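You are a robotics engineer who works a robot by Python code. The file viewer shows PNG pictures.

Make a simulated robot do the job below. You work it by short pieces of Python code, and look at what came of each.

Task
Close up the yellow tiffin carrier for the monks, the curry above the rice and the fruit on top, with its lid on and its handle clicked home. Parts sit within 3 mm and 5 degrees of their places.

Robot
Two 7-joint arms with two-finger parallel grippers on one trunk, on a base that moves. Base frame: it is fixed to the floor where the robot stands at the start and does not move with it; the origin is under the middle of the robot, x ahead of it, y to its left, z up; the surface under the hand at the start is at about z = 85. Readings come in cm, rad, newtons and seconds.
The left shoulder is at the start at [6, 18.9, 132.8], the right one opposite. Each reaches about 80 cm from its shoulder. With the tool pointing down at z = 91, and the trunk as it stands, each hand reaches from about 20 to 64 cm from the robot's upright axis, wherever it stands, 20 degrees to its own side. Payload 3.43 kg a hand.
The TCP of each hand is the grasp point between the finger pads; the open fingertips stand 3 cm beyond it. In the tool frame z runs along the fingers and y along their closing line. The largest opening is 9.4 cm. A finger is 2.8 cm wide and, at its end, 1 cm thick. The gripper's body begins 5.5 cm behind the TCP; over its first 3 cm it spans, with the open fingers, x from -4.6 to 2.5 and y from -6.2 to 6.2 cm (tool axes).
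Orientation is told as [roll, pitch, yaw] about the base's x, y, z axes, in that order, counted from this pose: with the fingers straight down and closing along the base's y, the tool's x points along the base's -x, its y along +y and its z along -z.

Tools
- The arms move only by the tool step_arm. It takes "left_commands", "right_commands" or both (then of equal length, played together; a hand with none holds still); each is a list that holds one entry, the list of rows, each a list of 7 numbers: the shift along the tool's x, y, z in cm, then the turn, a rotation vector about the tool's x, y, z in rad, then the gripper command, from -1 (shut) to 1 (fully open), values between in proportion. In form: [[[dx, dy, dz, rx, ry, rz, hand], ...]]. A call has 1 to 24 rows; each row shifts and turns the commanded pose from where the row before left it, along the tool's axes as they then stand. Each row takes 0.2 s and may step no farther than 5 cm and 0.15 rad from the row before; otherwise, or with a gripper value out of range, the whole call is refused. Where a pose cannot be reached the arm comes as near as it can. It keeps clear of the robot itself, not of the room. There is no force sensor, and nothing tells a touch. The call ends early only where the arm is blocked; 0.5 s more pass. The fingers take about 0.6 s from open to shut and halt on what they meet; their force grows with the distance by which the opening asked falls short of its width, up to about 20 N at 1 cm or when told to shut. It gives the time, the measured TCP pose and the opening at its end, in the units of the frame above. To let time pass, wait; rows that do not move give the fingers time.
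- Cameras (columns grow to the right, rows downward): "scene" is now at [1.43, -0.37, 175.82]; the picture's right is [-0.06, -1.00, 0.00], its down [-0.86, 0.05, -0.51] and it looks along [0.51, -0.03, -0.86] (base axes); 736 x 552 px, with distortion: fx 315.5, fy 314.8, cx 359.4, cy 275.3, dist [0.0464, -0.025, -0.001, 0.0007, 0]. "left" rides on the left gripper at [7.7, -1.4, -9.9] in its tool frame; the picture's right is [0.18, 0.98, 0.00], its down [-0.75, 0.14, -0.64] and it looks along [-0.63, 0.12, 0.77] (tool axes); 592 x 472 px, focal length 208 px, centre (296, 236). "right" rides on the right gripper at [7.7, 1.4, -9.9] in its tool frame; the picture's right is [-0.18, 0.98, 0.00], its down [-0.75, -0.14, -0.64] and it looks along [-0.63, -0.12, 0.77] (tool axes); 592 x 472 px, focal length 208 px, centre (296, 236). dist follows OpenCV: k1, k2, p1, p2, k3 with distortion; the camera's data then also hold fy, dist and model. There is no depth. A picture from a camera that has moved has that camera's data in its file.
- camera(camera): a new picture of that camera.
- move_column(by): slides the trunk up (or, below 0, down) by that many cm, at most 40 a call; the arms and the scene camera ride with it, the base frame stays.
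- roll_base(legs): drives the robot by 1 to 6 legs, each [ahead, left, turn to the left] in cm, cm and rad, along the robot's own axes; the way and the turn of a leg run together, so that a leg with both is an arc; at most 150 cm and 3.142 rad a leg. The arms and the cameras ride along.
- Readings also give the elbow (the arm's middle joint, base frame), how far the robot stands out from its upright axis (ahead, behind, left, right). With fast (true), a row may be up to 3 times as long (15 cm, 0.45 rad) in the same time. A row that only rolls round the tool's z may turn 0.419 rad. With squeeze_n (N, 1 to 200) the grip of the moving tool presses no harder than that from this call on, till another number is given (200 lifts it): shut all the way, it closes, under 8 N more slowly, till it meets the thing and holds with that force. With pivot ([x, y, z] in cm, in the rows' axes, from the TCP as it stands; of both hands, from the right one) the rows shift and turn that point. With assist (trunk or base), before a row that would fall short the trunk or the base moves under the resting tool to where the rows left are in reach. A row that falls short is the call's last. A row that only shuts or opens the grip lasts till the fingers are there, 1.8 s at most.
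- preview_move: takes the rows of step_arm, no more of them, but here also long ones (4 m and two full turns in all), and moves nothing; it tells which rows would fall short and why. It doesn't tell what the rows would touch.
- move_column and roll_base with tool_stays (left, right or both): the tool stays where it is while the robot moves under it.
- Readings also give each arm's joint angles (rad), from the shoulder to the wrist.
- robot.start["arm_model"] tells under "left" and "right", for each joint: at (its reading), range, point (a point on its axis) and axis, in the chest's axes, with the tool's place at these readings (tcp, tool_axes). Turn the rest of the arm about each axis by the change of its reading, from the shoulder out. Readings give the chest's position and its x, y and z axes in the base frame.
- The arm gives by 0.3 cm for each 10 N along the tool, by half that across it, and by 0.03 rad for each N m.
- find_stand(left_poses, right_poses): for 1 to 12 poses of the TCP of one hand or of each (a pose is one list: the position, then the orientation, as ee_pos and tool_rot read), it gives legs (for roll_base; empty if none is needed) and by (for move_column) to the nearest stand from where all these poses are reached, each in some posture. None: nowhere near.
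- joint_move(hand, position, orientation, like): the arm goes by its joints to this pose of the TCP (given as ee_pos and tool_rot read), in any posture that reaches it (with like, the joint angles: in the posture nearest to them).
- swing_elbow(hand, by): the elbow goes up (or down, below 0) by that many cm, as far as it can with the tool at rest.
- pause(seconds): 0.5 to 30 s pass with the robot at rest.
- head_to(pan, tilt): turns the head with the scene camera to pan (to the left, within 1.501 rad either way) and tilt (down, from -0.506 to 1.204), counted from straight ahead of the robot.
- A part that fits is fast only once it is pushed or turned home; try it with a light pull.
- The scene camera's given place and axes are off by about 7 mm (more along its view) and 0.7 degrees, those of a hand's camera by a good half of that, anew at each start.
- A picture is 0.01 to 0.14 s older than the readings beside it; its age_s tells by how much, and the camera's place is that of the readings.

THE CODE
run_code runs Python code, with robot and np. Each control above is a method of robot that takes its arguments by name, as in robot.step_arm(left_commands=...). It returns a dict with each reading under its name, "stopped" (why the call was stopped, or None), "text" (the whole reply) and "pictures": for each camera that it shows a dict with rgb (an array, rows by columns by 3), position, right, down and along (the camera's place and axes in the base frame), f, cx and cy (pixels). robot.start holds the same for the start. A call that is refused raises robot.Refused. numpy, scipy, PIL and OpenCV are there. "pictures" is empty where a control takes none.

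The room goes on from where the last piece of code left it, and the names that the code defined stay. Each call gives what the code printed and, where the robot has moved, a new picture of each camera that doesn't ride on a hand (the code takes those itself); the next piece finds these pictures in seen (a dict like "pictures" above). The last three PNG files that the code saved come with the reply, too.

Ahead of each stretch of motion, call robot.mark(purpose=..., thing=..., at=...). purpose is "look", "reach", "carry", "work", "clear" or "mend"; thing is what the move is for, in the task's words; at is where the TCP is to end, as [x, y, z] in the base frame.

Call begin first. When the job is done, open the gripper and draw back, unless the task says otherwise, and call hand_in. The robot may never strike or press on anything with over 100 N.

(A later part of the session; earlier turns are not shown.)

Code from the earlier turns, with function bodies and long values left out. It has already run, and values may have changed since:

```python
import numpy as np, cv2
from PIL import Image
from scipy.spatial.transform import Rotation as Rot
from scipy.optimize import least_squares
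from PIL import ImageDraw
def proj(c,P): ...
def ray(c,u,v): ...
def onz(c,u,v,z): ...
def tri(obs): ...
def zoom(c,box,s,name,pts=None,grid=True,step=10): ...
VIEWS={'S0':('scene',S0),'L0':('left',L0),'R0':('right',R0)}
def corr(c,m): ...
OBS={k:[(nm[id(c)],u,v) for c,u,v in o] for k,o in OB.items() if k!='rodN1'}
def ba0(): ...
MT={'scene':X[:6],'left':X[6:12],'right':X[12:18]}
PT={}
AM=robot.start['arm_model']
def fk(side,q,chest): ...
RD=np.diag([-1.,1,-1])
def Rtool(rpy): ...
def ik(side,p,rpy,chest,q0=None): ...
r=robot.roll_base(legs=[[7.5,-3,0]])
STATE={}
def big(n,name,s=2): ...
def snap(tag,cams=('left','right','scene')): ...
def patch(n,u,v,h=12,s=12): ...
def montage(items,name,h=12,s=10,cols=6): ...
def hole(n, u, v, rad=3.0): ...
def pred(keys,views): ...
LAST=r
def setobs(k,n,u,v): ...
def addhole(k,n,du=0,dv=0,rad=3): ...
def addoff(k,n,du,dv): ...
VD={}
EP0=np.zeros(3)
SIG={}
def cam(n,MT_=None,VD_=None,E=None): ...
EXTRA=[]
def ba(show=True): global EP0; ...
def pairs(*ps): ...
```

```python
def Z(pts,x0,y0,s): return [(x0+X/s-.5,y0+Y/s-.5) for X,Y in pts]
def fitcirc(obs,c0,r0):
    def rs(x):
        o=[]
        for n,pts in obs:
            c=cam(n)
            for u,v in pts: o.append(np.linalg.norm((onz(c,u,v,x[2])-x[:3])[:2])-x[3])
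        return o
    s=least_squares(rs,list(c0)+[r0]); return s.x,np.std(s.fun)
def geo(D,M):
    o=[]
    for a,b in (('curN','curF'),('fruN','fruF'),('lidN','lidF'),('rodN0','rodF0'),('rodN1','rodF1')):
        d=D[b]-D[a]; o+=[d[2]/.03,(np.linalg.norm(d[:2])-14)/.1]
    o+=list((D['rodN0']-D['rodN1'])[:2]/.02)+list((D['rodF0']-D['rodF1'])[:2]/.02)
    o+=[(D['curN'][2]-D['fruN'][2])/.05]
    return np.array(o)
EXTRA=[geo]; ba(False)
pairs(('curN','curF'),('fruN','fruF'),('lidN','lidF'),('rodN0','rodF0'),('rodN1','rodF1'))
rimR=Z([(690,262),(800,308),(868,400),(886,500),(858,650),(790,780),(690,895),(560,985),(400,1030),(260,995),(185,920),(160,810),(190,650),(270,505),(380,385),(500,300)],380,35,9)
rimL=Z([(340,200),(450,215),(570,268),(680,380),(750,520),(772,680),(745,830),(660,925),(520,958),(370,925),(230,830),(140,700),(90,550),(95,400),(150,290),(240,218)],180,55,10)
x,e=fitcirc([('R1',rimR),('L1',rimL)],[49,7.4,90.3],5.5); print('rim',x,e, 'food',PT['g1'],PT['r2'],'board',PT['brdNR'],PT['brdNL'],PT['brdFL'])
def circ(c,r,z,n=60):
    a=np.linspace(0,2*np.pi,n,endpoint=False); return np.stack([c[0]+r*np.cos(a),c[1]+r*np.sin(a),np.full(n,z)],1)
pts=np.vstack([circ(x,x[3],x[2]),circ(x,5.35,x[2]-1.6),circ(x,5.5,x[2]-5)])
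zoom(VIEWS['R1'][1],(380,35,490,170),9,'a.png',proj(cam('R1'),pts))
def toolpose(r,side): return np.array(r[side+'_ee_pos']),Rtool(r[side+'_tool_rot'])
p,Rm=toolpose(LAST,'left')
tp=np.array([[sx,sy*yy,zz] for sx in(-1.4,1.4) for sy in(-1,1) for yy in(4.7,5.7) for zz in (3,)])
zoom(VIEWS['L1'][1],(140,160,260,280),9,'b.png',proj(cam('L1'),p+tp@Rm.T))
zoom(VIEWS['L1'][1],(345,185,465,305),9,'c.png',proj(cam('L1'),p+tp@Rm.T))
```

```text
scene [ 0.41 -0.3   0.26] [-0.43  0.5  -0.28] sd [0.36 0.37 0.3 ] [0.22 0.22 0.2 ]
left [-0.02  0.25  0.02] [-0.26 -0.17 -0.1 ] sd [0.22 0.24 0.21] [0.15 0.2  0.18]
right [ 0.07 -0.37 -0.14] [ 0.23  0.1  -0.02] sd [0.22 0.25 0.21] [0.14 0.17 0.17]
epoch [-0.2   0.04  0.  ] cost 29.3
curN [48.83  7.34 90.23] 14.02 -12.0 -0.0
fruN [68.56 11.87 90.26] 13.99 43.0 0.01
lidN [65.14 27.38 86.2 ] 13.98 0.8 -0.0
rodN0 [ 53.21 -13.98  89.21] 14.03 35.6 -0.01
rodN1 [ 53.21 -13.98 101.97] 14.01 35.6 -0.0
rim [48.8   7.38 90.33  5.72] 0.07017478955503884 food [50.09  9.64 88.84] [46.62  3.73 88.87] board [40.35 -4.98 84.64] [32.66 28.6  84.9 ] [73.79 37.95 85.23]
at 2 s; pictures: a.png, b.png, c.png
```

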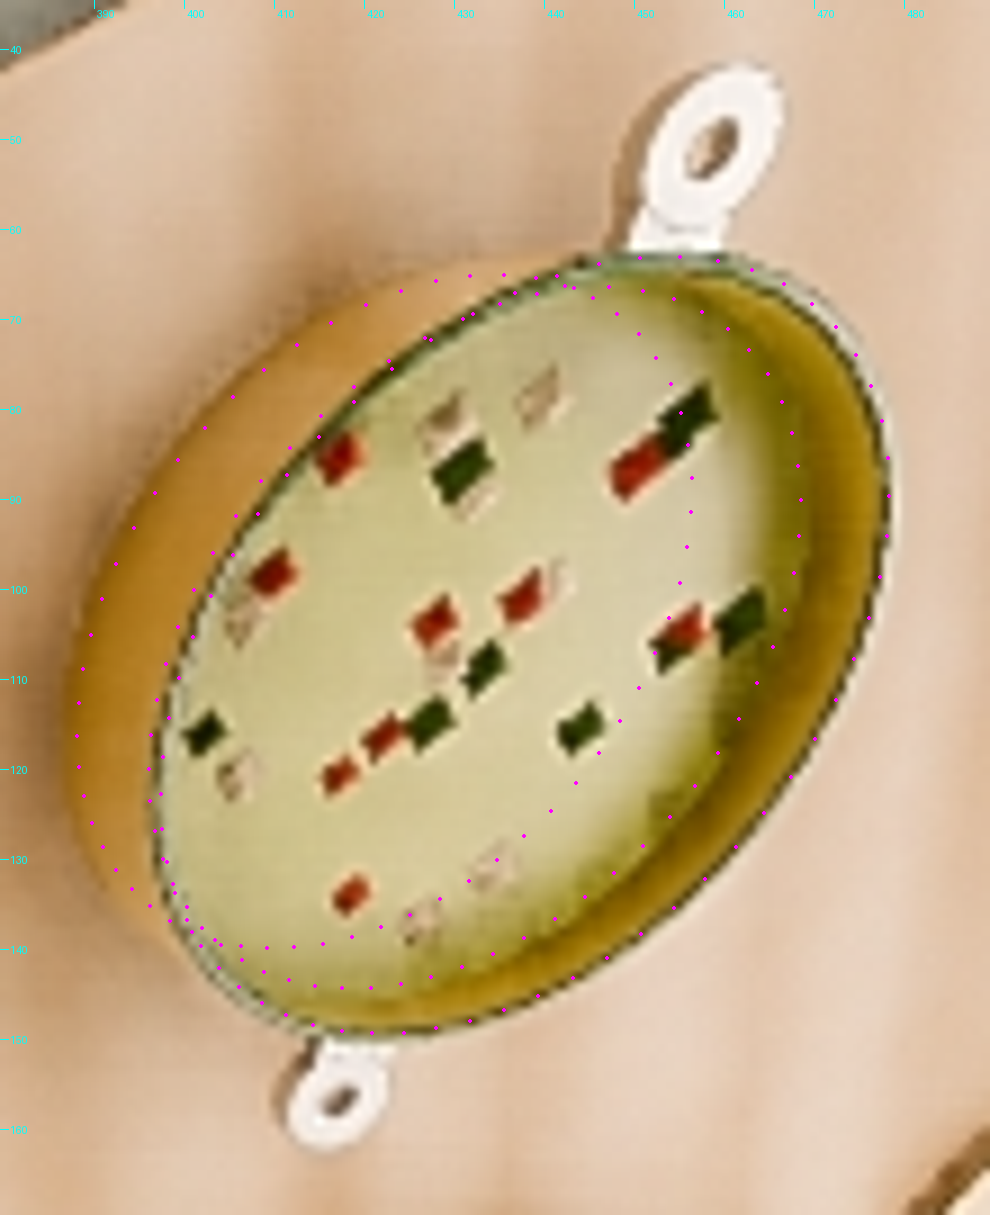

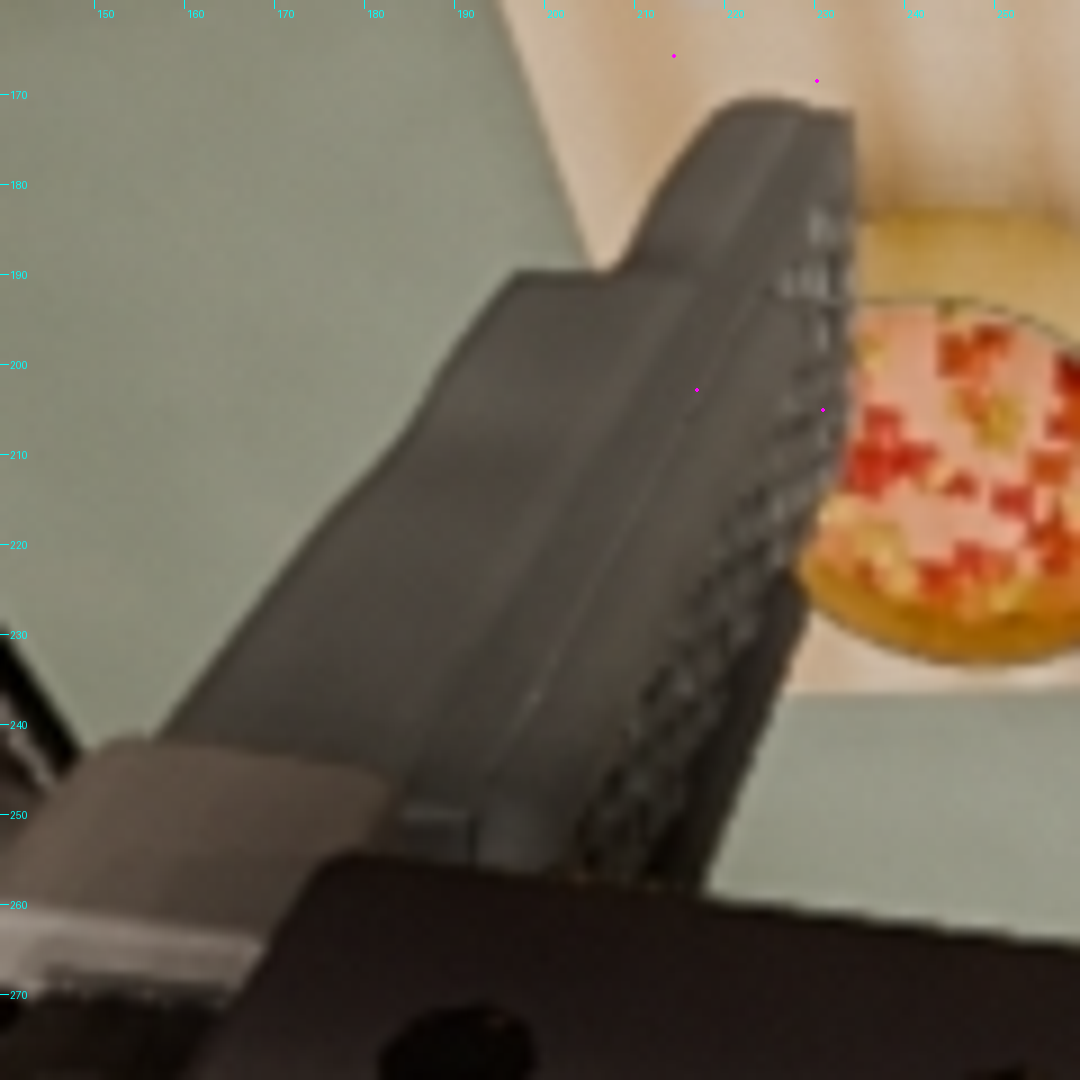

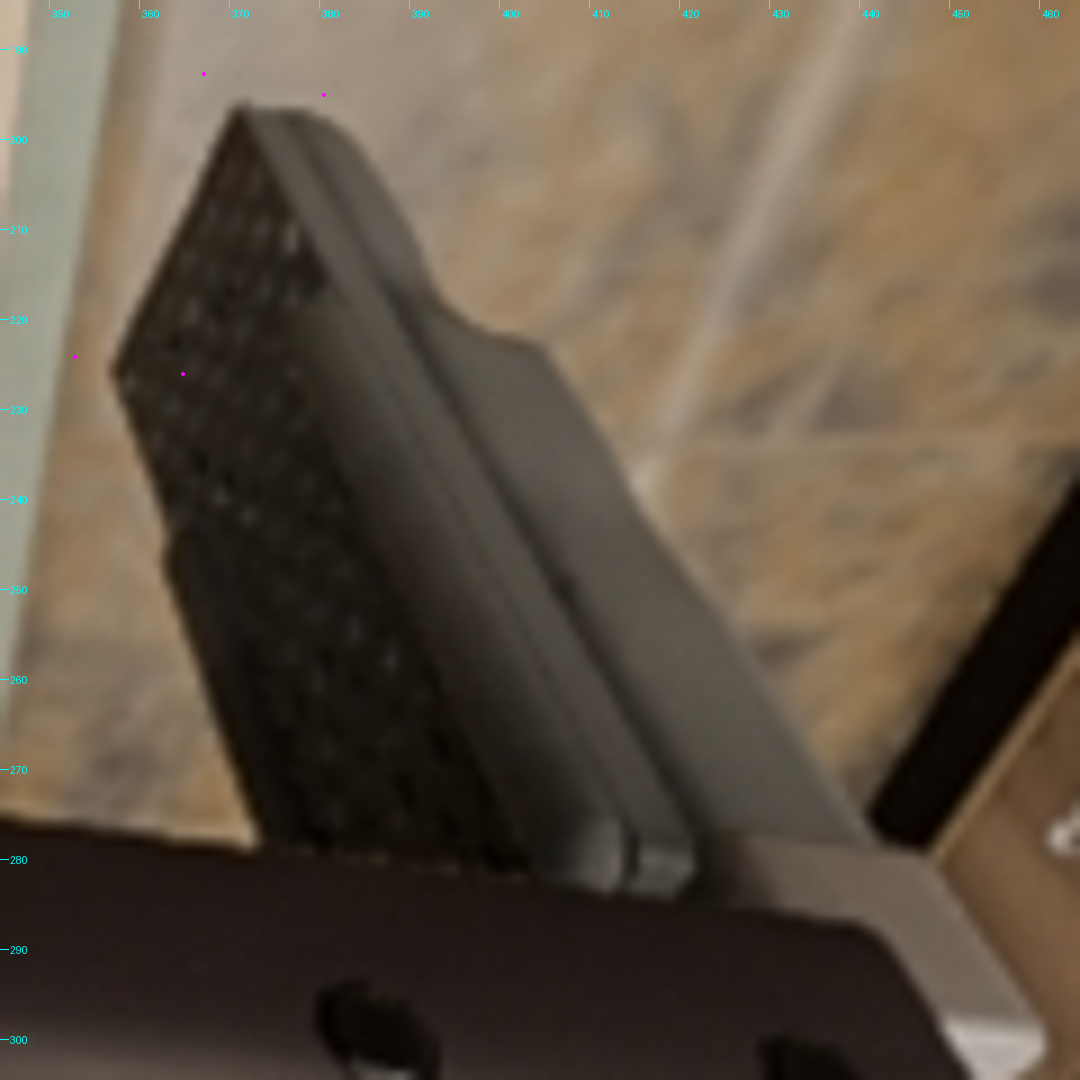

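```python
zoom(VIEWS['R1'][1],(180,195,260,275),10,'a.png')
zoom(VIEWS['R1'][1],(345,172,425,252),10,'b.png')
scr={'L1':[(190.5,278),(252.5,285),(387,300.5),(437,306.5)],'R1':[(164,322),(213,317),(345,303.5),(406,297.5)]}
its=[]
for n in scr:
    for u,v in scr[n]: its.append(('s',n,u,v))
old={n:VIEWS[n] for n in scr}
for n in scr:
    c=dict(VIEWS[n][1]); c['rgb']=(255*(c['rgb']/255.)**.45).astype(np.uint8); VIEWS[n]=(VIEWS[n][0],c)
montage(its,'c.png',h=14,s=10,cols=4)
VIEWS.update(old)
```

```text
at 2 s; pictures: a.png, b.png, c.png
```

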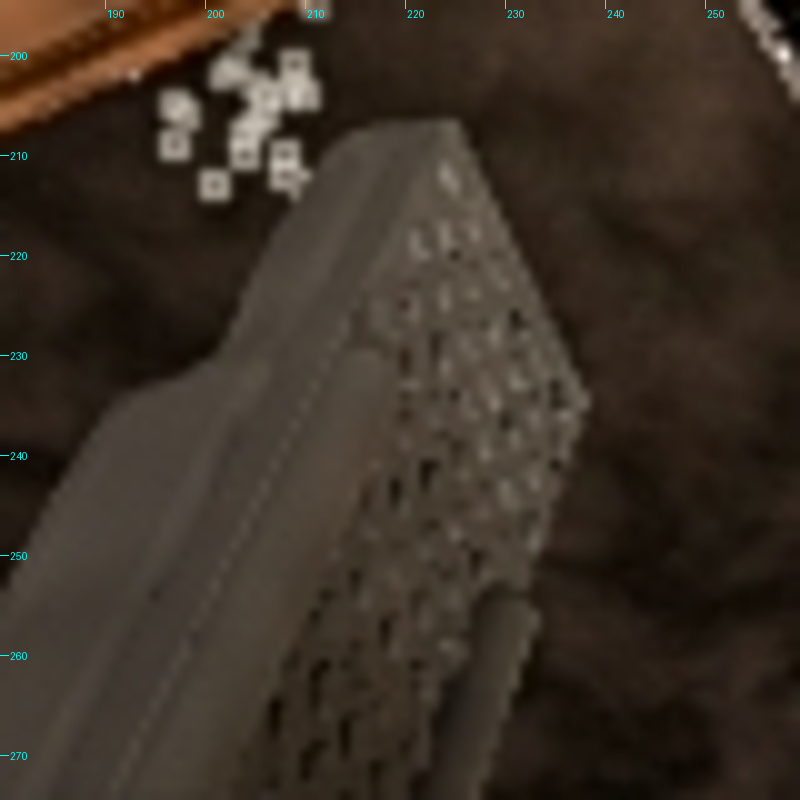

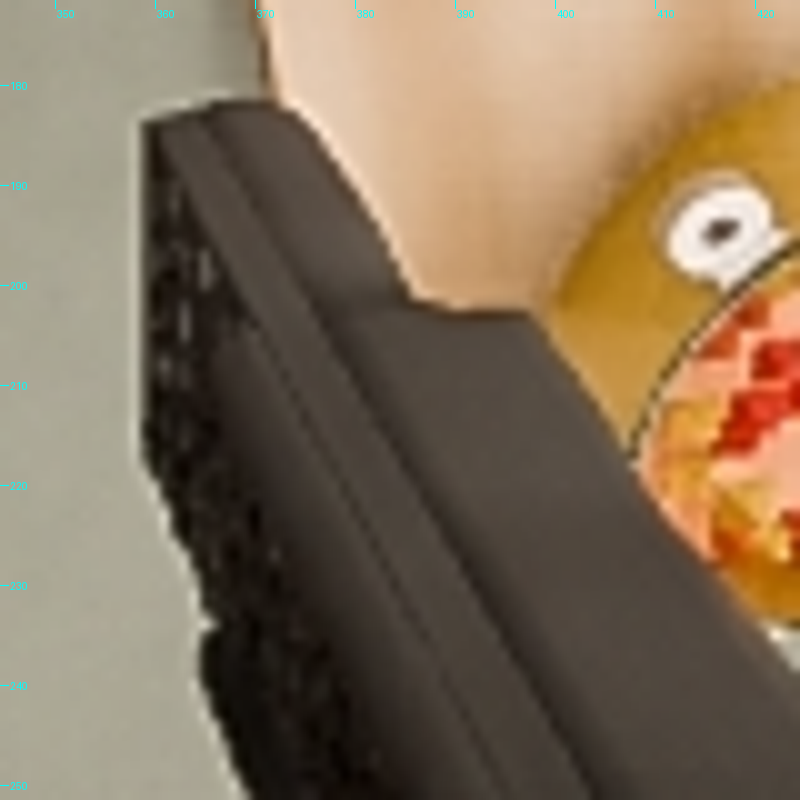

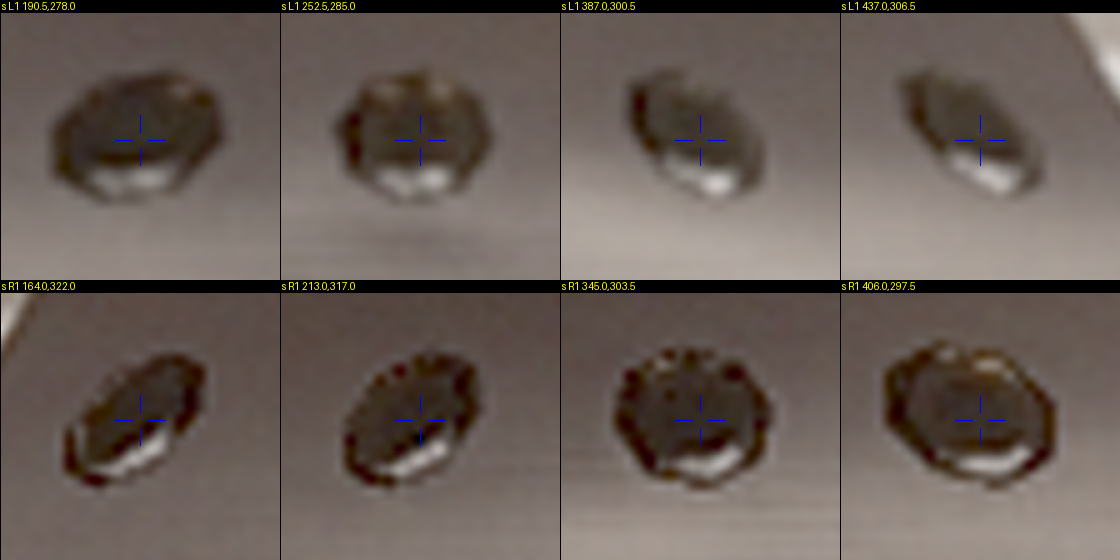

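```python
# nominal mounts in the tool frames, averaged from the pictures
def nominal(side,pairs_):
    ps=[];Rs=[]
    for n,st in pairs_:
        p,Rm=toolpose(st,side); c=VIEWS[n][1]
        ps.append(Rm.T@(c['position']-p)); Rs.append(Rm.T@np.stack([c['right'],c['down'],c['along']],1))
    print(side,ps,[Rot.from_matrix(x).as_rotvec()*57.3 for x in Rs])
    Rr=Rot.from_matrix(np.array(Rs)).mean().as_matrix()
    return dict(position=np.mean(ps,0),right=Rr[:,0],down=Rr[:,1],along=Rr[:,2],f=c['f'],cx=c['cx'],cy=c['cy'])
NOM={'left':nominal('left',[('L0',robot.start),('L1',LAST)]),'right':nominal('right',[('R0',robot.start),('R1',LAST)])}
for side in NOM: print(NOM[side])
print(robot.camera(camera='left')['pictures']['left']['position'],robot.camera(camera='right')['pictures']['right']['position'])
```

```text
left [array([  7.71,  -1.45, -10.  ]), array([ 7.65, -1.49, -9.96])] [array([-33.26, -27.74,  75.95]), array([-33.25, -27.62,  75.94])]
right [array([ 7.7 ,  1.41, -9.98]), array([ 7.65,  1.43, -9.77])] [array([-29.05, -35.05,  96.11]), array([-29.03, -34.88,  96.06])]
{'position': array([ 7.68, -1.47, -9.98]), 'right': array([0.18, 0.98, 0.  ]), 'down': array([-0.75,  0.14, -0.64]), 'along': array([-0.63,  0.12,  0.77]), 'f': 207.8, 'cx': 296.0, 'cy': 236.0}
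{'position': array([ 7.68,  1.42, -9.87]), 'right': array([-0.18,  0.98, -0.  ]), 'down': array([-0.75, -0.14, -0.64]), 'along': array([-0.63, -0.12,  0.77]), 'f': 207.8, 'cx': 296.0, 'cy': 236.0}
[ 39.18  18.34 130.87] [ 39.77 -13.07 127.6 ]
at 2 s; pictures: none, as the robot has not moved
```

```python
NOM['left']['position']=np.array([7.69,-1.44,-9.95]); NOM['right']['position']=np.array([7.69,1.44,-9.95])
def tcam(side,M=None): return corr(NOM[side],(MT if M is None else M)[side])
# tool-fixed unknowns ride along as pseudo points
TF={'left':dict(s=[(190.2,277.7),(251.8,284.7),(386.6,300.0),(436.1,305.9)],f=[(1,-1,234.3,171.9),(1,1,371.5,195.8),(-1,1,356.7,225.8)]),
    'right':dict(s=[(163.5,322.0),(212.2,317.0),(344.3,303.2),(405.0,296.9)],f=[(1,-1,225.0,206.5),(-1,-1,238.5,234.7),(1,1,358.7,183.7),(-1,1,358.7,217.7)])}
FOBS=[] # (side, sx, sy, opening, u, v)
for side in TF:
    for sx,sy,u,v in TF[side]['f']: FOBS.append((side,sx,sy,9.4,u,v))
AUX={'tip':np.array([1.3,0,3.]),'scrA':np.array([2.5,4,-6.5]),'scrB':np.array([2.5,2.2,-6.5])}
def toolfix(D,M):
    o=[]; t=D['tip']; a=D['scrA']; b=D['scrB']
    for side in TF:
        c=tcam(side,M); P=np.array([a*[1,-1,1],b*[1,-1,1],b,a]); o+=list(((proj(c,P)-TF[side]['s'])/.4).ravel())
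    for side,sx,sy,w,u,v in FOBS:
        o+=list((proj(tcam(side,M),[sx*t[0],sy*(w/2+t[1]),t[2]])[0]-[u,v])/.4)
    o+=[(t[0]-1.3)/.15,t[1]/.05,(t[2]-3)/.06,(a[0]-2.5)/.2,(a[0]-b[0])/.02,(a[2]-b[2])/.02]
    return np.array(o)
def ba(show=True):
    global EP0
    keys=[k for k in OBS if len(OBS[k])>1]; vs=sorted({o[0] for k in keys for o in OBS[k]})
    for k in keys:
        if k not in PT: PT[k]=tri([(cam(n),u,v) for n,u,v in OBS[k]])[0]
    for k in AUX: PT.setdefault(k,AUX[k])
    allk=keys+list(AUX)
    X0=np.concatenate([MT['scene'],MT['left'],MT['right'],EP0]+[VD.get(n,np.zeros(6)) for n in vs]+[PT[k] for k in allk])
    o=21+6*len(vs)
    byv={n:np.array([(i,u,v,SIG.get((k,n),SIG.get(k,.3))) for i,k in enumerate(keys) for m,u,v in OBS[k] if m==n]) for n in vs}
    def un(X): return {'scene':X[:6],'left':X[6:12],'right':X[12:18]},{n:X[21+6*i:27+6*i] for i,n in enumerate(vs)},X[18:21],X[o:].reshape(-1,3)
    def res(X):
        M,V,E,P=un(X)
        r=[X[0:3]/.5,X[3:6]/.008,X[6:9]/.3,X[9:12]/.005,X[12:15]/.3,X[15:18]/.005,E/[.3,.3,.005]]
        for n in vs:
            r+= [V[n][:3]/.05,V[n][3:]/.001]; a=byv[n]
            r.append(((proj(cam(n,M,V,E),P[a[:,0].astype(int)])-a[:,1:3])/a[:,3:4]).ravel())
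        D=dict(zip(allk,P))
        for f in EXTRA: r.append(np.atleast_1d(f(D,M)))
        return np.concatenate(r)
    s=least_squares(res,X0,loss='soft_l1',f_scale=2.5,x_scale='jac',max_nfev=30)
    M,V,E,P=un(s.x); MT.update(M); VD.update(V); EP0=E; PT.update(dict(zip(allk,P)))
    sd=np.sqrt(np.diag(np.linalg.inv(s.jac.T@s.jac)))
    for i,(k,m) in enumerate(M.items()): print(k,m[:3],np.degrees(m[3:]),'sd',sd[6*i:6*i+3],np.degrees(sd[6*i+3:6*i+6]))
    print('epoch',E,'cost',round(s.cost,1))
    if show:
        for i,k in enumerate(allk):
            if show is True or k in show: print(k,PT[k],sd[o+3*i:o+3*i+3],' '.join('%s(%.1f,%.1f)'%(n,*(proj(cam(n),PT[k])[0]-[u,v])) for n,u,v in OBS.get(k,[])))
EXTRA=[geo,toolfix]; ba(['tip','scrA','scrB','curN','rodN1','g1','brdNR','brdNL','brdFL'])
print(toolfix(PT,MT).round(1))
pairs(('curN','curF'),('fruN','fruF'),('lidN','lidF'),('rodN0','rodF0'),('rodN1','rodF1'))
x,e=fitcirc([('R1',rimR),('L1',rimL)],[49,7.4,90.3],5.5); print('rim',x,e)
# glass rims (centres in R0,R1)
for a,b in (((130/2,437/2),(74/2,351/2)),((224/2,505/2),(189/2,443/2)),((299/2,472/2),(272/2,400/2)),((215/2,397/2),(168/2,298/2))):
    print('glass',tri([(cam('R0'),*a),(cam('R1'),*b)]))
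```

```text
scene [ 0.39 -0.24  0.73] [-0.45  0.52 -0.23] sd [0.33 0.35 0.24] [0.21 0.2  0.13]
left [-0.36  0.04  0.07] [-0.36 -0.06 -0.06] sd [0.03 0.05 0.13] [0.11 0.1  0.07]
right [ 0.21 -0.49 -0.11] [ 0.28  0.   -0.  ] sd [0.03 0.05 0.13] [0.11 0.09 0.08]
epoch [-0.14  0.01  0.  ] cost 40.7
curN [41.92  8.69 90.4 ] [0.1  0.07 0.18] S0(-0.0,-0.1) L0(0.0,-0.1) R0(0.0,0.1) L1(0.1,0.0) R1(-0.1,-0.2) S1(0.0,-0.1)
g1 [49.98  9.52 89.02] [0.11 0.07 0.19] S0(0.1,-0.0) L0(0.0,-0.1) R0(-0.2,-0.0) L1(0.1,0.0) R1(0.2,-0.0) S1(0.1,-0.1)
brdNR [40.31 -4.97 84.8 ] [0.12 0.11 0.28] S0(-0.1,-0.5) L0(0.2,-0.4) R0(-0.1,0.2)
brdNL [32.69 28.32 85.1 ] [0.12 0.15 0.26] S0(-0.6,0.1) L0(-0.4,0.2) R0(-0.1,-0.2)
brdFL [73.67 37.71 85.26] [0.38 0.33 0.41] L0(0.1,-0.2) R0(0.0,0.2)
rodN1 [ 47.42 -17.97 102.  ] [0.1  0.07 0.16] R1(-0.3,-0.0) R0(0.0,-0.0) S0(-0.3,-1.7)
tip [ 1.35 -0.02  2.99] [0.02 0.04 0.06] 
scrA [ 2.34  3.88 -6.19] [0.06 0.05 0.1 ] 
scrB [ 2.34  2.13 -6.19] [0.06 0.03 0.1 ] 
[-0.6  0.1  0.1  0.   0.2 -0.1  0.4 -0.8  0.4 -0.   0.2 -0.2  0.1  0.3 -0.6  0.5  0.8  0.7 -1.6  0.3 -0.3  0.7 -0.8 -0.7 -0.3  1.   0.9 -0.5  0.4 -1.8  0.4
 -0.3 -0.2 -0.8 -0.  -0. ]
curN [48.73  7.23 90.39] 13.92 -12.1 -0.01
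fruN [68.32 11.72 90.41] 13.93 42.9 -0.0
lidN [64.98 27.15 86.31] 13.92 0.8 -0.01
rodN0 [ 53.09 -13.92  89.29] 13.94 35.6 -0.01
rodN1 [ 53.08 -13.92 102.  ] 13.92 35.6 0.0
rim [48.69  7.28 90.49  5.67] 0.06790989989298116
glass (array([ 45.24, -55.65,  96.05]), [array([ 0.4, -0.1]), array([-0.5,  0.1])])
glass (array([ 54.99, -54.59,  95.35]), [array([ 0.1, -0. ]), array([-0.2,  0. ])])
glass (array([ 52.21, -43.61,  95.5 ]), [array([ 0., -0.]), array([-0.,  0.])])
glass (array([ 43.13, -45.22,  95.77]), [array([-0.1,  0. ]), array([ 0.1, -0. ])])
at 2 s; pictures: none, as the robot has not moved
```

```python
from scipy.spatial.transform import Slerp
def rpy(Rm): return Rot.from_matrix(Rm@RD).as_euler('xyz')
def g(w): return float(np.clip(w/9.4*2-1,-1,1))
def curve(pts,rnd=3.0):
    # polyline with rounded corners, densely sampled
    pts=[np.array(p,float) for p in pts]; out=[pts[0]]
    for i in range(1,len(pts)-1):
        a,b,c=pts[i-1],pts[i],pts[i+1]; la=np.linalg.norm(a-b); lc=np.linalg.norm(c-b)
        ra=min(rnd,la*(.9 if i==1 else .5)); rc=min(rnd,lc*(.9 if i==len(pts)-2 else .5))
        A=b+(a-b)/la*ra; Cc=b+(c-b)/lc*rc
        for t in np.linspace(0,1,15): out.append((1-t)**2*A+2*t*(1-t)*b+t*t*Cc)
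    out.append(pts[-1]); return np.array(out)
def plan(p0,R0_,pts,R1_,n,g0,g1=None,rnd=3.0,rot=(0,1),gr=(0,1)):
    cv=curve([p0]+list(pts),rnd); s=np.r_[0,np.cumsum(np.linalg.norm(np.diff(cv,axis=0),axis=1))]+np.arange(len(cv))*1e-9
    sl=Slerp([0,1],Rot.from_matrix([R0_,R1_])); rows=[]; p=np.array(p0,float); Rm=R0_; path=[]
    g1=g0 if g1 is None else g1
    for i in range(1,n+1):
        t=i/n; u=.5-.5*np.cos(np.pi*t); u=.8*u+.2*t
        q=np.array([np.interp(u*s[-1],s,cv[:,j]) for j in range(3)])
        w=np.clip((u-rot[0])/(rot[1]-rot[0]),0,1); Rn=sl(w).as_matrix()
        gg=g0+(g1-g0)*np.clip((t-gr[0])/(gr[1]-gr[0]),0,1)
        rows.append([float(x) for x in np.r_[Rm.T@(q-p),Rot.from_matrix(Rm.T@Rn).as_rotvec(),gg]]); p,Rm=q,Rn; path.append(q)
    a=np.array(rows); assert np.linalg.norm(a[:,:3],axis=1).max()<5 and np.linalg.norm(a[:,3:6],axis=1).max()<.15,(np.linalg.norm(a[:,:3],axis=1).max(),np.linalg.norm(a[:,3:6],axis=1).max())
    return rows
def pose_from_cam(side):
    c=robot.camera(camera=side)['pictures'][side]; N=NOM[side]
    Rm=np.stack([c['right'],c['down'],c['along']],1)@np.stack([N['right'],N['down'],N['along']],1).T
    Rm=Rot.from_matrix(Rm).as_matrix(); return c['position']-Rm@N['position'],Rm
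def vcam(side,p,Rm):
    c=dict(tcam(side)); c['position']=p+Rm@c['position']
    for a in('right','down','along'): c[a]=Rm@c[a]
    return c
chest=np.array(LAST['chest position'])
T=np.array([PT['rodN1'],PT['rodF1'],PT['rodN0'],PT['rodF0'],[48.7,7.2,92],[68.3,11.7,92]])
for p,o in (([50,-34,110],[.5,0,.5]),([50,-33,109],[.6,-.1,.4]),([52,-33,109],[.65,-.15,.3]),([50,-32,108],[.7,-.2,.3]),([50,-33,112],[0,-.4,1.3])):
    Rm=Rtool(o); c=vcam('right',np.array(p,float),Rm); q,e=ik('right',np.array(p),o,chest,LAST['right_joint angles'])
    J=fk('right',q,chest)[2]
    print(p,o,'cam',c['position'],'px',proj(c,T).round().tolist(),'ik',q,round(e,2),'wrist',J[5],'elbow',J[3],'tips',p+Rm@[0,5.7,3],p+Rm@[0,-5.7,3])
print('dispensers',[onz(cam('S0'),u,v,87) for u,v in ((590,228),(640,290),(712,380))])
print('disp lid',tri([(cam('S0'),698,82),(cam('S1'),708,103)]))
```

```text
[50, -34, 110] [0.5, 0, 0.5] cam [ 44.41 -40.64 119.35] px [[377.0, 186.0], [380.0, 256.0], [321.0, 162.0], [334.0, 223.0], [412.0, 190.0], [387.0, 259.0]] ik [ 0.47  1.04 -0.22  1.78  0.33  0.96 -1.21] 1.23 wrist [ 53.66 -41.95 127.9 ] elbow [ 38.5  -34.31 149.23] tips [ 46.91 -28.35 110.1 ] [ 51.71 -37.13 104.63]
[50, -33, 109] [0.6, -0.1, 0.4] cam [ 43.34 -40.22 117.14] px [[366.0, 167.0], [370.0, 236.0], [302.0, 142.0], [321.0, 204.0], [397.0, 162.0], [374.0, 233.0]] ik [ 0.52  1.07 -0.22  1.8   0.52  0.96 -1.34] 1.31 wrist [ 51.92 -43.49 125.82] elbow [ 38.37 -35.81 148.19] tips [ 47.44 -27.14 109.74] [ 51.7  -35.55 103.33]
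[52, -33, 109] [0.65, -0.15, 0.3] cam [ 44.44 -40.06 116.47] px [[367.0, 132.0], [372.0, 208.0], [296.0, 111.0], [319.0, 179.0], [396.0, 128.0], [374.0, 207.0]] ik [ 0.53  1.1  -0.22  1.78  0.63  0.96 -1.37] 1.98 wrist [ 51.87 -44.24 125.17] elbow [ 38.44 -36.35 147.55] tips [ 49.97 -26.98 110.05] [ 53.64 -35.34 103.23]
[50, -32, 108] [0.7, -0.2, 0.3] cam [ 42.26 -39.56 114.77] px [[356.0, 151.0], [360.0, 219.0], [284.0, 122.0], [307.0, 187.0], [382.0, 136.0], [361.0, 210.0]] ik [ 0.56  1.12 -0.22  1.84  0.7   0.96 -1.5 ] 1.52 wrist [ 49.87 -44.48 123.46] elbow [ 38.24 -37.2  147.02] tips [ 47.88 -26.07 109.35] [ 51.85 -33.97 102.15]
[50, -33, 112] [0, -0.4, 1.3] cam [ 45.33 -43.36 117.8 ] px [[352.0, 211.0], [302.0, 250.0], [337.0, 148.0], [297.0, 197.0], [360.0, 228.0], [299.0, 251.0]] ik [ 0.51  0.69  0.11  1.89 -2.48 -0.66  0.77] 0.0 wrist [ 47.87 -40.69 130.88] elbow [ 34.75 -33.45 153.66] tips [ 44.82 -30.35 109.24] [ 55.8  -33.4  109.24]
dispensers [array([ 68.76, -87.07,  87.  ]), array([ 43.7 , -92.05,  87.  ]), array([ 15.73, -97.95,  87.  ])]
disp lid (array([ 69.18, -79.08, 137.22]), [array([-0.1,  0. ]), array([ 0.1, -0. ])])
at 2 s; pictures: none, as the robot has not moved
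```

```python
def gripmask(side,w,shape=(472,592)):
    c=tcam(side); m=np.zeros(shape,np.uint8)
    def box(x,y,z):
        P=np.array([[a,b,cc] for a in x for b in y for cc in z]); cv2.fillConvexPoly(m,cv2.convexHull(proj(c,P).astype(np.int32)),1)
    for s_ in(-1,1):
        box((-1.4,1.4),(s_*w/2,s_*(w/2+1)),(-5.5,3)); box((-1.4,1.4),(s_*w/2,s_*(w/2+1.7)),(-5.5,.5))
    box((-4.6,2.5),(-6,6),(-10,-5.5))
    return m
mk=cv2.distanceTransform(1-gripmask('right',9.4),cv2.DIST_L2,3)
ctr=np.array([53.08,-13.92,0]); 
TT=np.array([PT['rodN1'],PT['rodF1'],PT['rodN0'],PT['rodF0'],PT['rodN1']+[0,0,2],PT['rodF1']+[0,0,2]])
body=np.array([[x,y,z] for x in(-1.4,1.4) for y in(-5.7,5.7) for z in(3,)]+[[x,y,z] for x in(-4.6,2.5) for y in(-6.2,6.2) for z in(-5.5,-12)]+[[9.5,3,-10],[9.5,0,-10]])
rng=np.random.default_rng(0); best=[]
for it in range(60000):
    p=rng.uniform([38,-42,104],[60,-26,120]); o=rng.uniform([-.1,-.6,0],[.7,.2,1.5]); Rm=Rtool(o)
    B=p+body@Rm.T
    if np.linalg.norm((B-ctr)[:,:2],axis=1).min()<15.5 or B[:,2].min()<103: continue
    c=vcam('right',p,Rm); uv=proj(c,TT)
    if (uv<15).any() or (uv[:,0]>577).any() or (uv[:,1]>400).any(): continue
    if mk[uv[:,1].astype(int),uv[:,0].astype(int)].min()<12: continue
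    dep=(TT[:2]-c['position'])@c['along']
    best.append((dep.max()+.5*dep.min()+2*np.linalg.norm(Rot.from_euler('xyz',o).as_rotvec()),p,o,uv,c['position']))
best.sort(key=lambda b:b[0]); n=0
lo,hi=np.array(AM['right']['range']).T
for b in best[:400]:
    q,e=ik('right',b[1],b[2],chest,LAST['right_joint angles'])
    if e<.05 and np.minimum(q-lo,hi-q).min()>.08:
        print(round(b[0],1),b[1],b[2],'cam',b[4],b[3][:4].round().tolist(),q); n+=1
        if n>9: break
```

```text
29.5 [ 54.92 -35.66 108.87] [0.07 0.17 0.18] cam [ 48.48 -35.76 119.89] [[527.0, 99.0], [544.0, 230.0], [427.0, 106.0], [457.0, 192.0]] [ 0.31  0.87  0.17  1.44 -0.03  0.84 -0.47]
29.8 [ 55.75 -35.74 111.03] [ 0.06 -0.    0.14] cam [ 47.57 -35.73 120.82] [[529.0, 49.0], [533.0, 188.0], [430.0, 56.0], [455.0, 151.0]] [ 0.34  0.74  0.22  1.54  0.08  0.68 -0.55]
30.0 [ 54.04 -35.82 110.61] [ 0.03 -0.14  0.15] cam [ 44.56 -35.83 119.15] [[546.0, 62.0], [530.0, 193.0], [444.0, 42.0], [460.0, 143.0]] [ 0.38  0.59  0.36  1.66  0.24  0.44 -0.74]
30.4 [ 56.57 -35.34 111.05] [ 0.03 -0.02  0.23] cam [ 48.22 -35.87 120.68] [[539.0, 60.0], [525.0, 201.0], [438.0, 60.0], [453.0, 159.0]] [ 0.32  0.74  0.22  1.53  0.06  0.66 -0.6 ]
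30.8 [ 57.24 -35.1  110.54] [ 0.04 -0.01  0.29] cam [ 49.05 -36.18 120.27] [[540.0, 69.0], [518.0, 210.0], [439.0, 67.0], [448.0, 166.0]] [ 0.31  0.78  0.2   1.49  0.06  0.69 -0.65]
31.1 [ 51.19 -37.76 108.74] [0.13 0.07 0.03] cam [ 43.81 -37.55 119.15] [[524.0, 100.0], [549.0, 207.0], [423.0, 97.0], [460.0, 172.0]] [ 0.45  0.74  0.26  1.59  0.13  0.68 -0.58]
31.5 [ 55.55 -36.97 109.93] [ 0.07 -0.    0.23] cam [ 47.43 -37.88 119.73] [[545.0, 84.0], [529.0, 213.0], [440.0, 77.0], [454.0, 170.0]] [ 0.38  0.77  0.22  1.51  0.1   0.68 -0.69]
31.6 [ 58.32 -35.55 116.06] [-0.07 -0.05  0.26] cam [ 49.45 -35.37 125.24] [[550.0, 26.0], [530.0, 176.0], [462.0, 32.0], [469.0, 138.0]] [ 0.28  0.66  0.17  1.55 -0.06  0.69 -0.49]
31.8 [ 48.45 -37.8  109.29] [0.08 0.08 0.  ] cam [ 41.21 -36.87 119.76] [[522.0, 133.0], [554.0, 228.0], [430.0, 118.0], [469.0, 186.0]] [ 0.45  0.65  0.3   1.7   0.06  0.6  -0.5 ]
31.9 [ 52.29 -37.86 109.57] [ 0.14 -0.04  0.07] cam [ 43.76 -38.05 119.06] [[528.0, 80.0], [533.0, 193.0], [426.0, 71.0], [454.0, 153.0]] [ 0.46  0.68  0.31  1.61  0.25  0.6  -0.75]
at 2 s; pictures: none, as the robot has not moved
```

```python
CMD={s_:pose_from_cam(s_) for s_ in('left','right')}
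def bowlgrasp(a,b,r=5.6):
    d=PT[b]-PT[a]; yaw=np.arctan2(d[1],d[0]); c=(PT[a]+PT[b])/2
    return c+r*np.array([-np.sin(yaw),np.cos(yaw),0]),yaw
gp,yaw=bowlgrasp('curN','curF'); print(gp,yaw)
tl=np.array([gp[0],gp[1],97.5]); Rl=Rtool([0,0,yaw]); tr=np.array([54.5,-35.5,110]); Rr=Rtool([.07,.08,.18])
rl=plan(*CMD['left'],[tl+[0,0,7],tl],Rl,11,1,g(3.4),rnd=8,rot=(0,.8),gr=(.1,.8))
rr=plan(*CMD['right'],[tr],Rr,11,1)
print(robot.preview_move(left_commands=[rl],right_commands=[rr])['text'])
robot.mark(purpose="reach",thing="curry bowl",at=[float(gp[0]),float(gp[1]),92.2])
LAST=robot.step_arm(left_commands=[rl],right_commands=[rr]); print(LAST['text'])
CMD={'left':(tl,Rl),'right':(tr,Rr)}
snap(2); big('L2','a.png'); big('R2','b.png')
for s_ in CMD: p,Rm=pose_from_cam(s_); print(s_,p,rpy(Rm)*1000)
```

```text
[49.9  12.71 90.39] -0.2105303816693936
every row is in reach
time_s: 5.3
left_ee_pos: [49.74, 12.76, 97.52]
left_tool_rot: [0.002, -0.005, -0.205]
left_grip_width: 3.4
left_joint angles: [-0.089, 0.813, 0.52, 1.632, 0.007, 0.171, -0.126]
left_elbow: [41.38, 13.4, 144.07]
right_ee_pos: [54.2, -35.56, 110.27]
right_tool_rot: [0.073, 0.076, 0.182]
right_grip_width: 9.39
right_joint angles: [0.339, 0.738, 0.241, 1.527, 0.037, 0.735, -0.545]
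right_elbow: [37.93, -30.18, 150.71]
left joints allow a turn about the tool's z of: [2.793, -3.142]
right joints allow a turn about the tool's z of: [3.491, -2.443]
trunk travel left (down, up): [-90.0, 9.0]
robot x, y, heading: [7.48, -3.26, 0.002]
stands out: [53.6, 25.2, 25.9, 39.4]
chest position: [7.86, -3.07, 132.68]
chest axes: [[1.0, 0.0019, -0.0021], [-0.0019, 1.0, 0.0005], [0.0021, -0.0005, 1.0]]
head pan, tilt: [-0.059, 1.03]
left [49.65 12.71 97.58] [   1.66   -2.65 -205.57]
right [ 54.2  -35.57 110.28] [ 70.89  78.64 182.23]
at 5 s; pictures: scene, a.png, b.png
```

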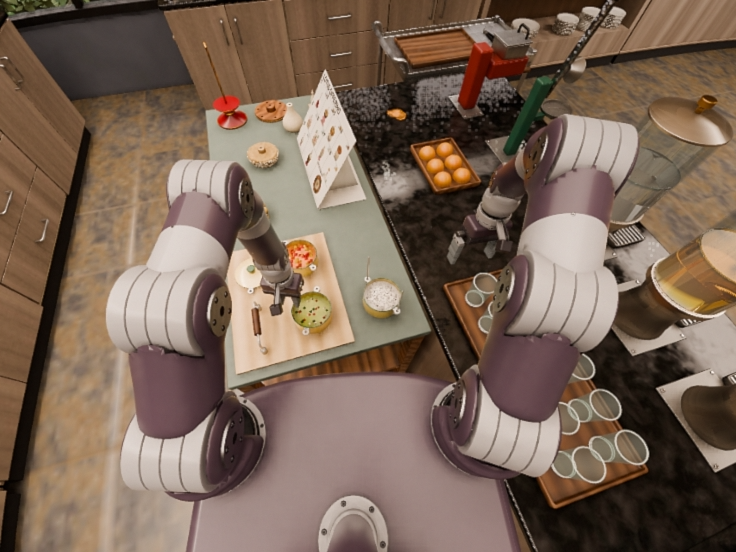

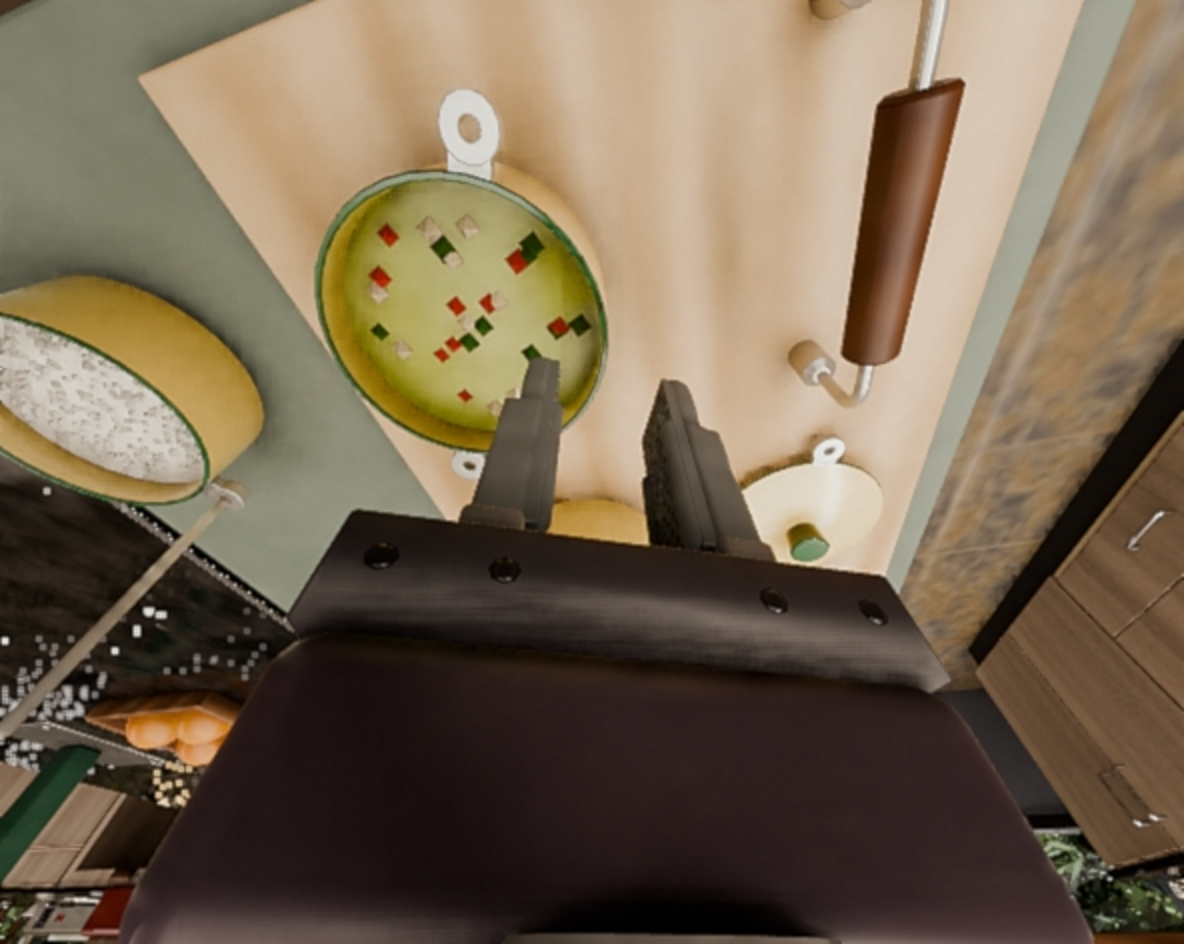

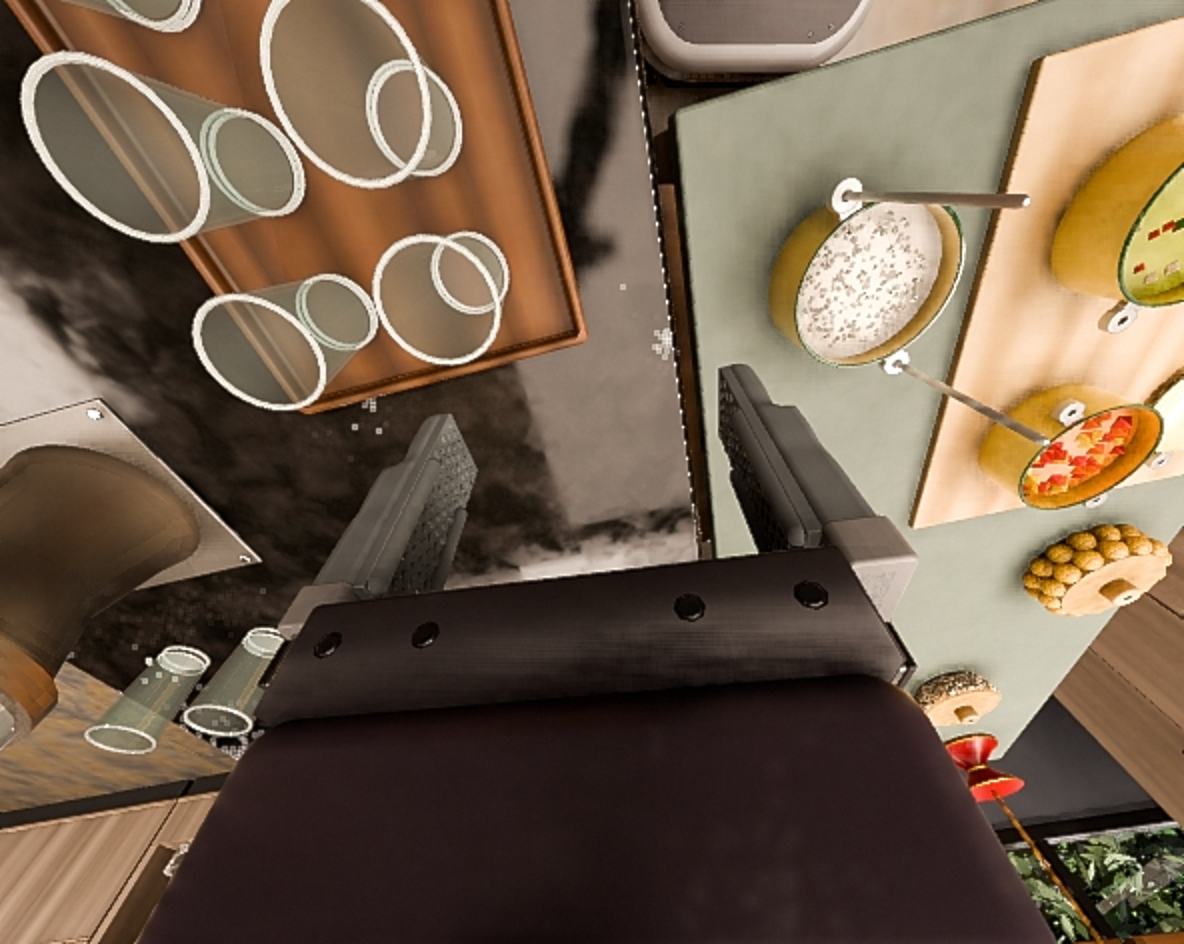

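```python
print(VIEWS['L2'][1]['position'],VIEWS['R2'][1]['position'])
snap(2)
print(VIEWS['L2'][1]['position'],VIEWS['R2'][1]['position'])
montage(pred(['curN','curF','g2','r1','r2','lidN','knob','rodF0','hanF','brdNR'],['L2'])+pred(['curF','fruN','fruF','lidF','rodN0','rodF0','rodN1','rodF1','brdNR','g2','r1'],['R2'])+pred(['curN','rodF1','rodN1'],['S2']),'a.png')
zoom(VIEWS['L2'][1],(150,35,360,245),6,'b.png')
zoom(VIEWS['R2'][1],(375,75,545,235),7,'c.png')
```

```text
[ 41.8   12.86 107.51] [ 47.3  -36.1  120.88]
[ 41.8   12.86 107.51] [ 47.3  -36.1  120.88]
at 5 s; pictures: a.png, b.png, c.png
```

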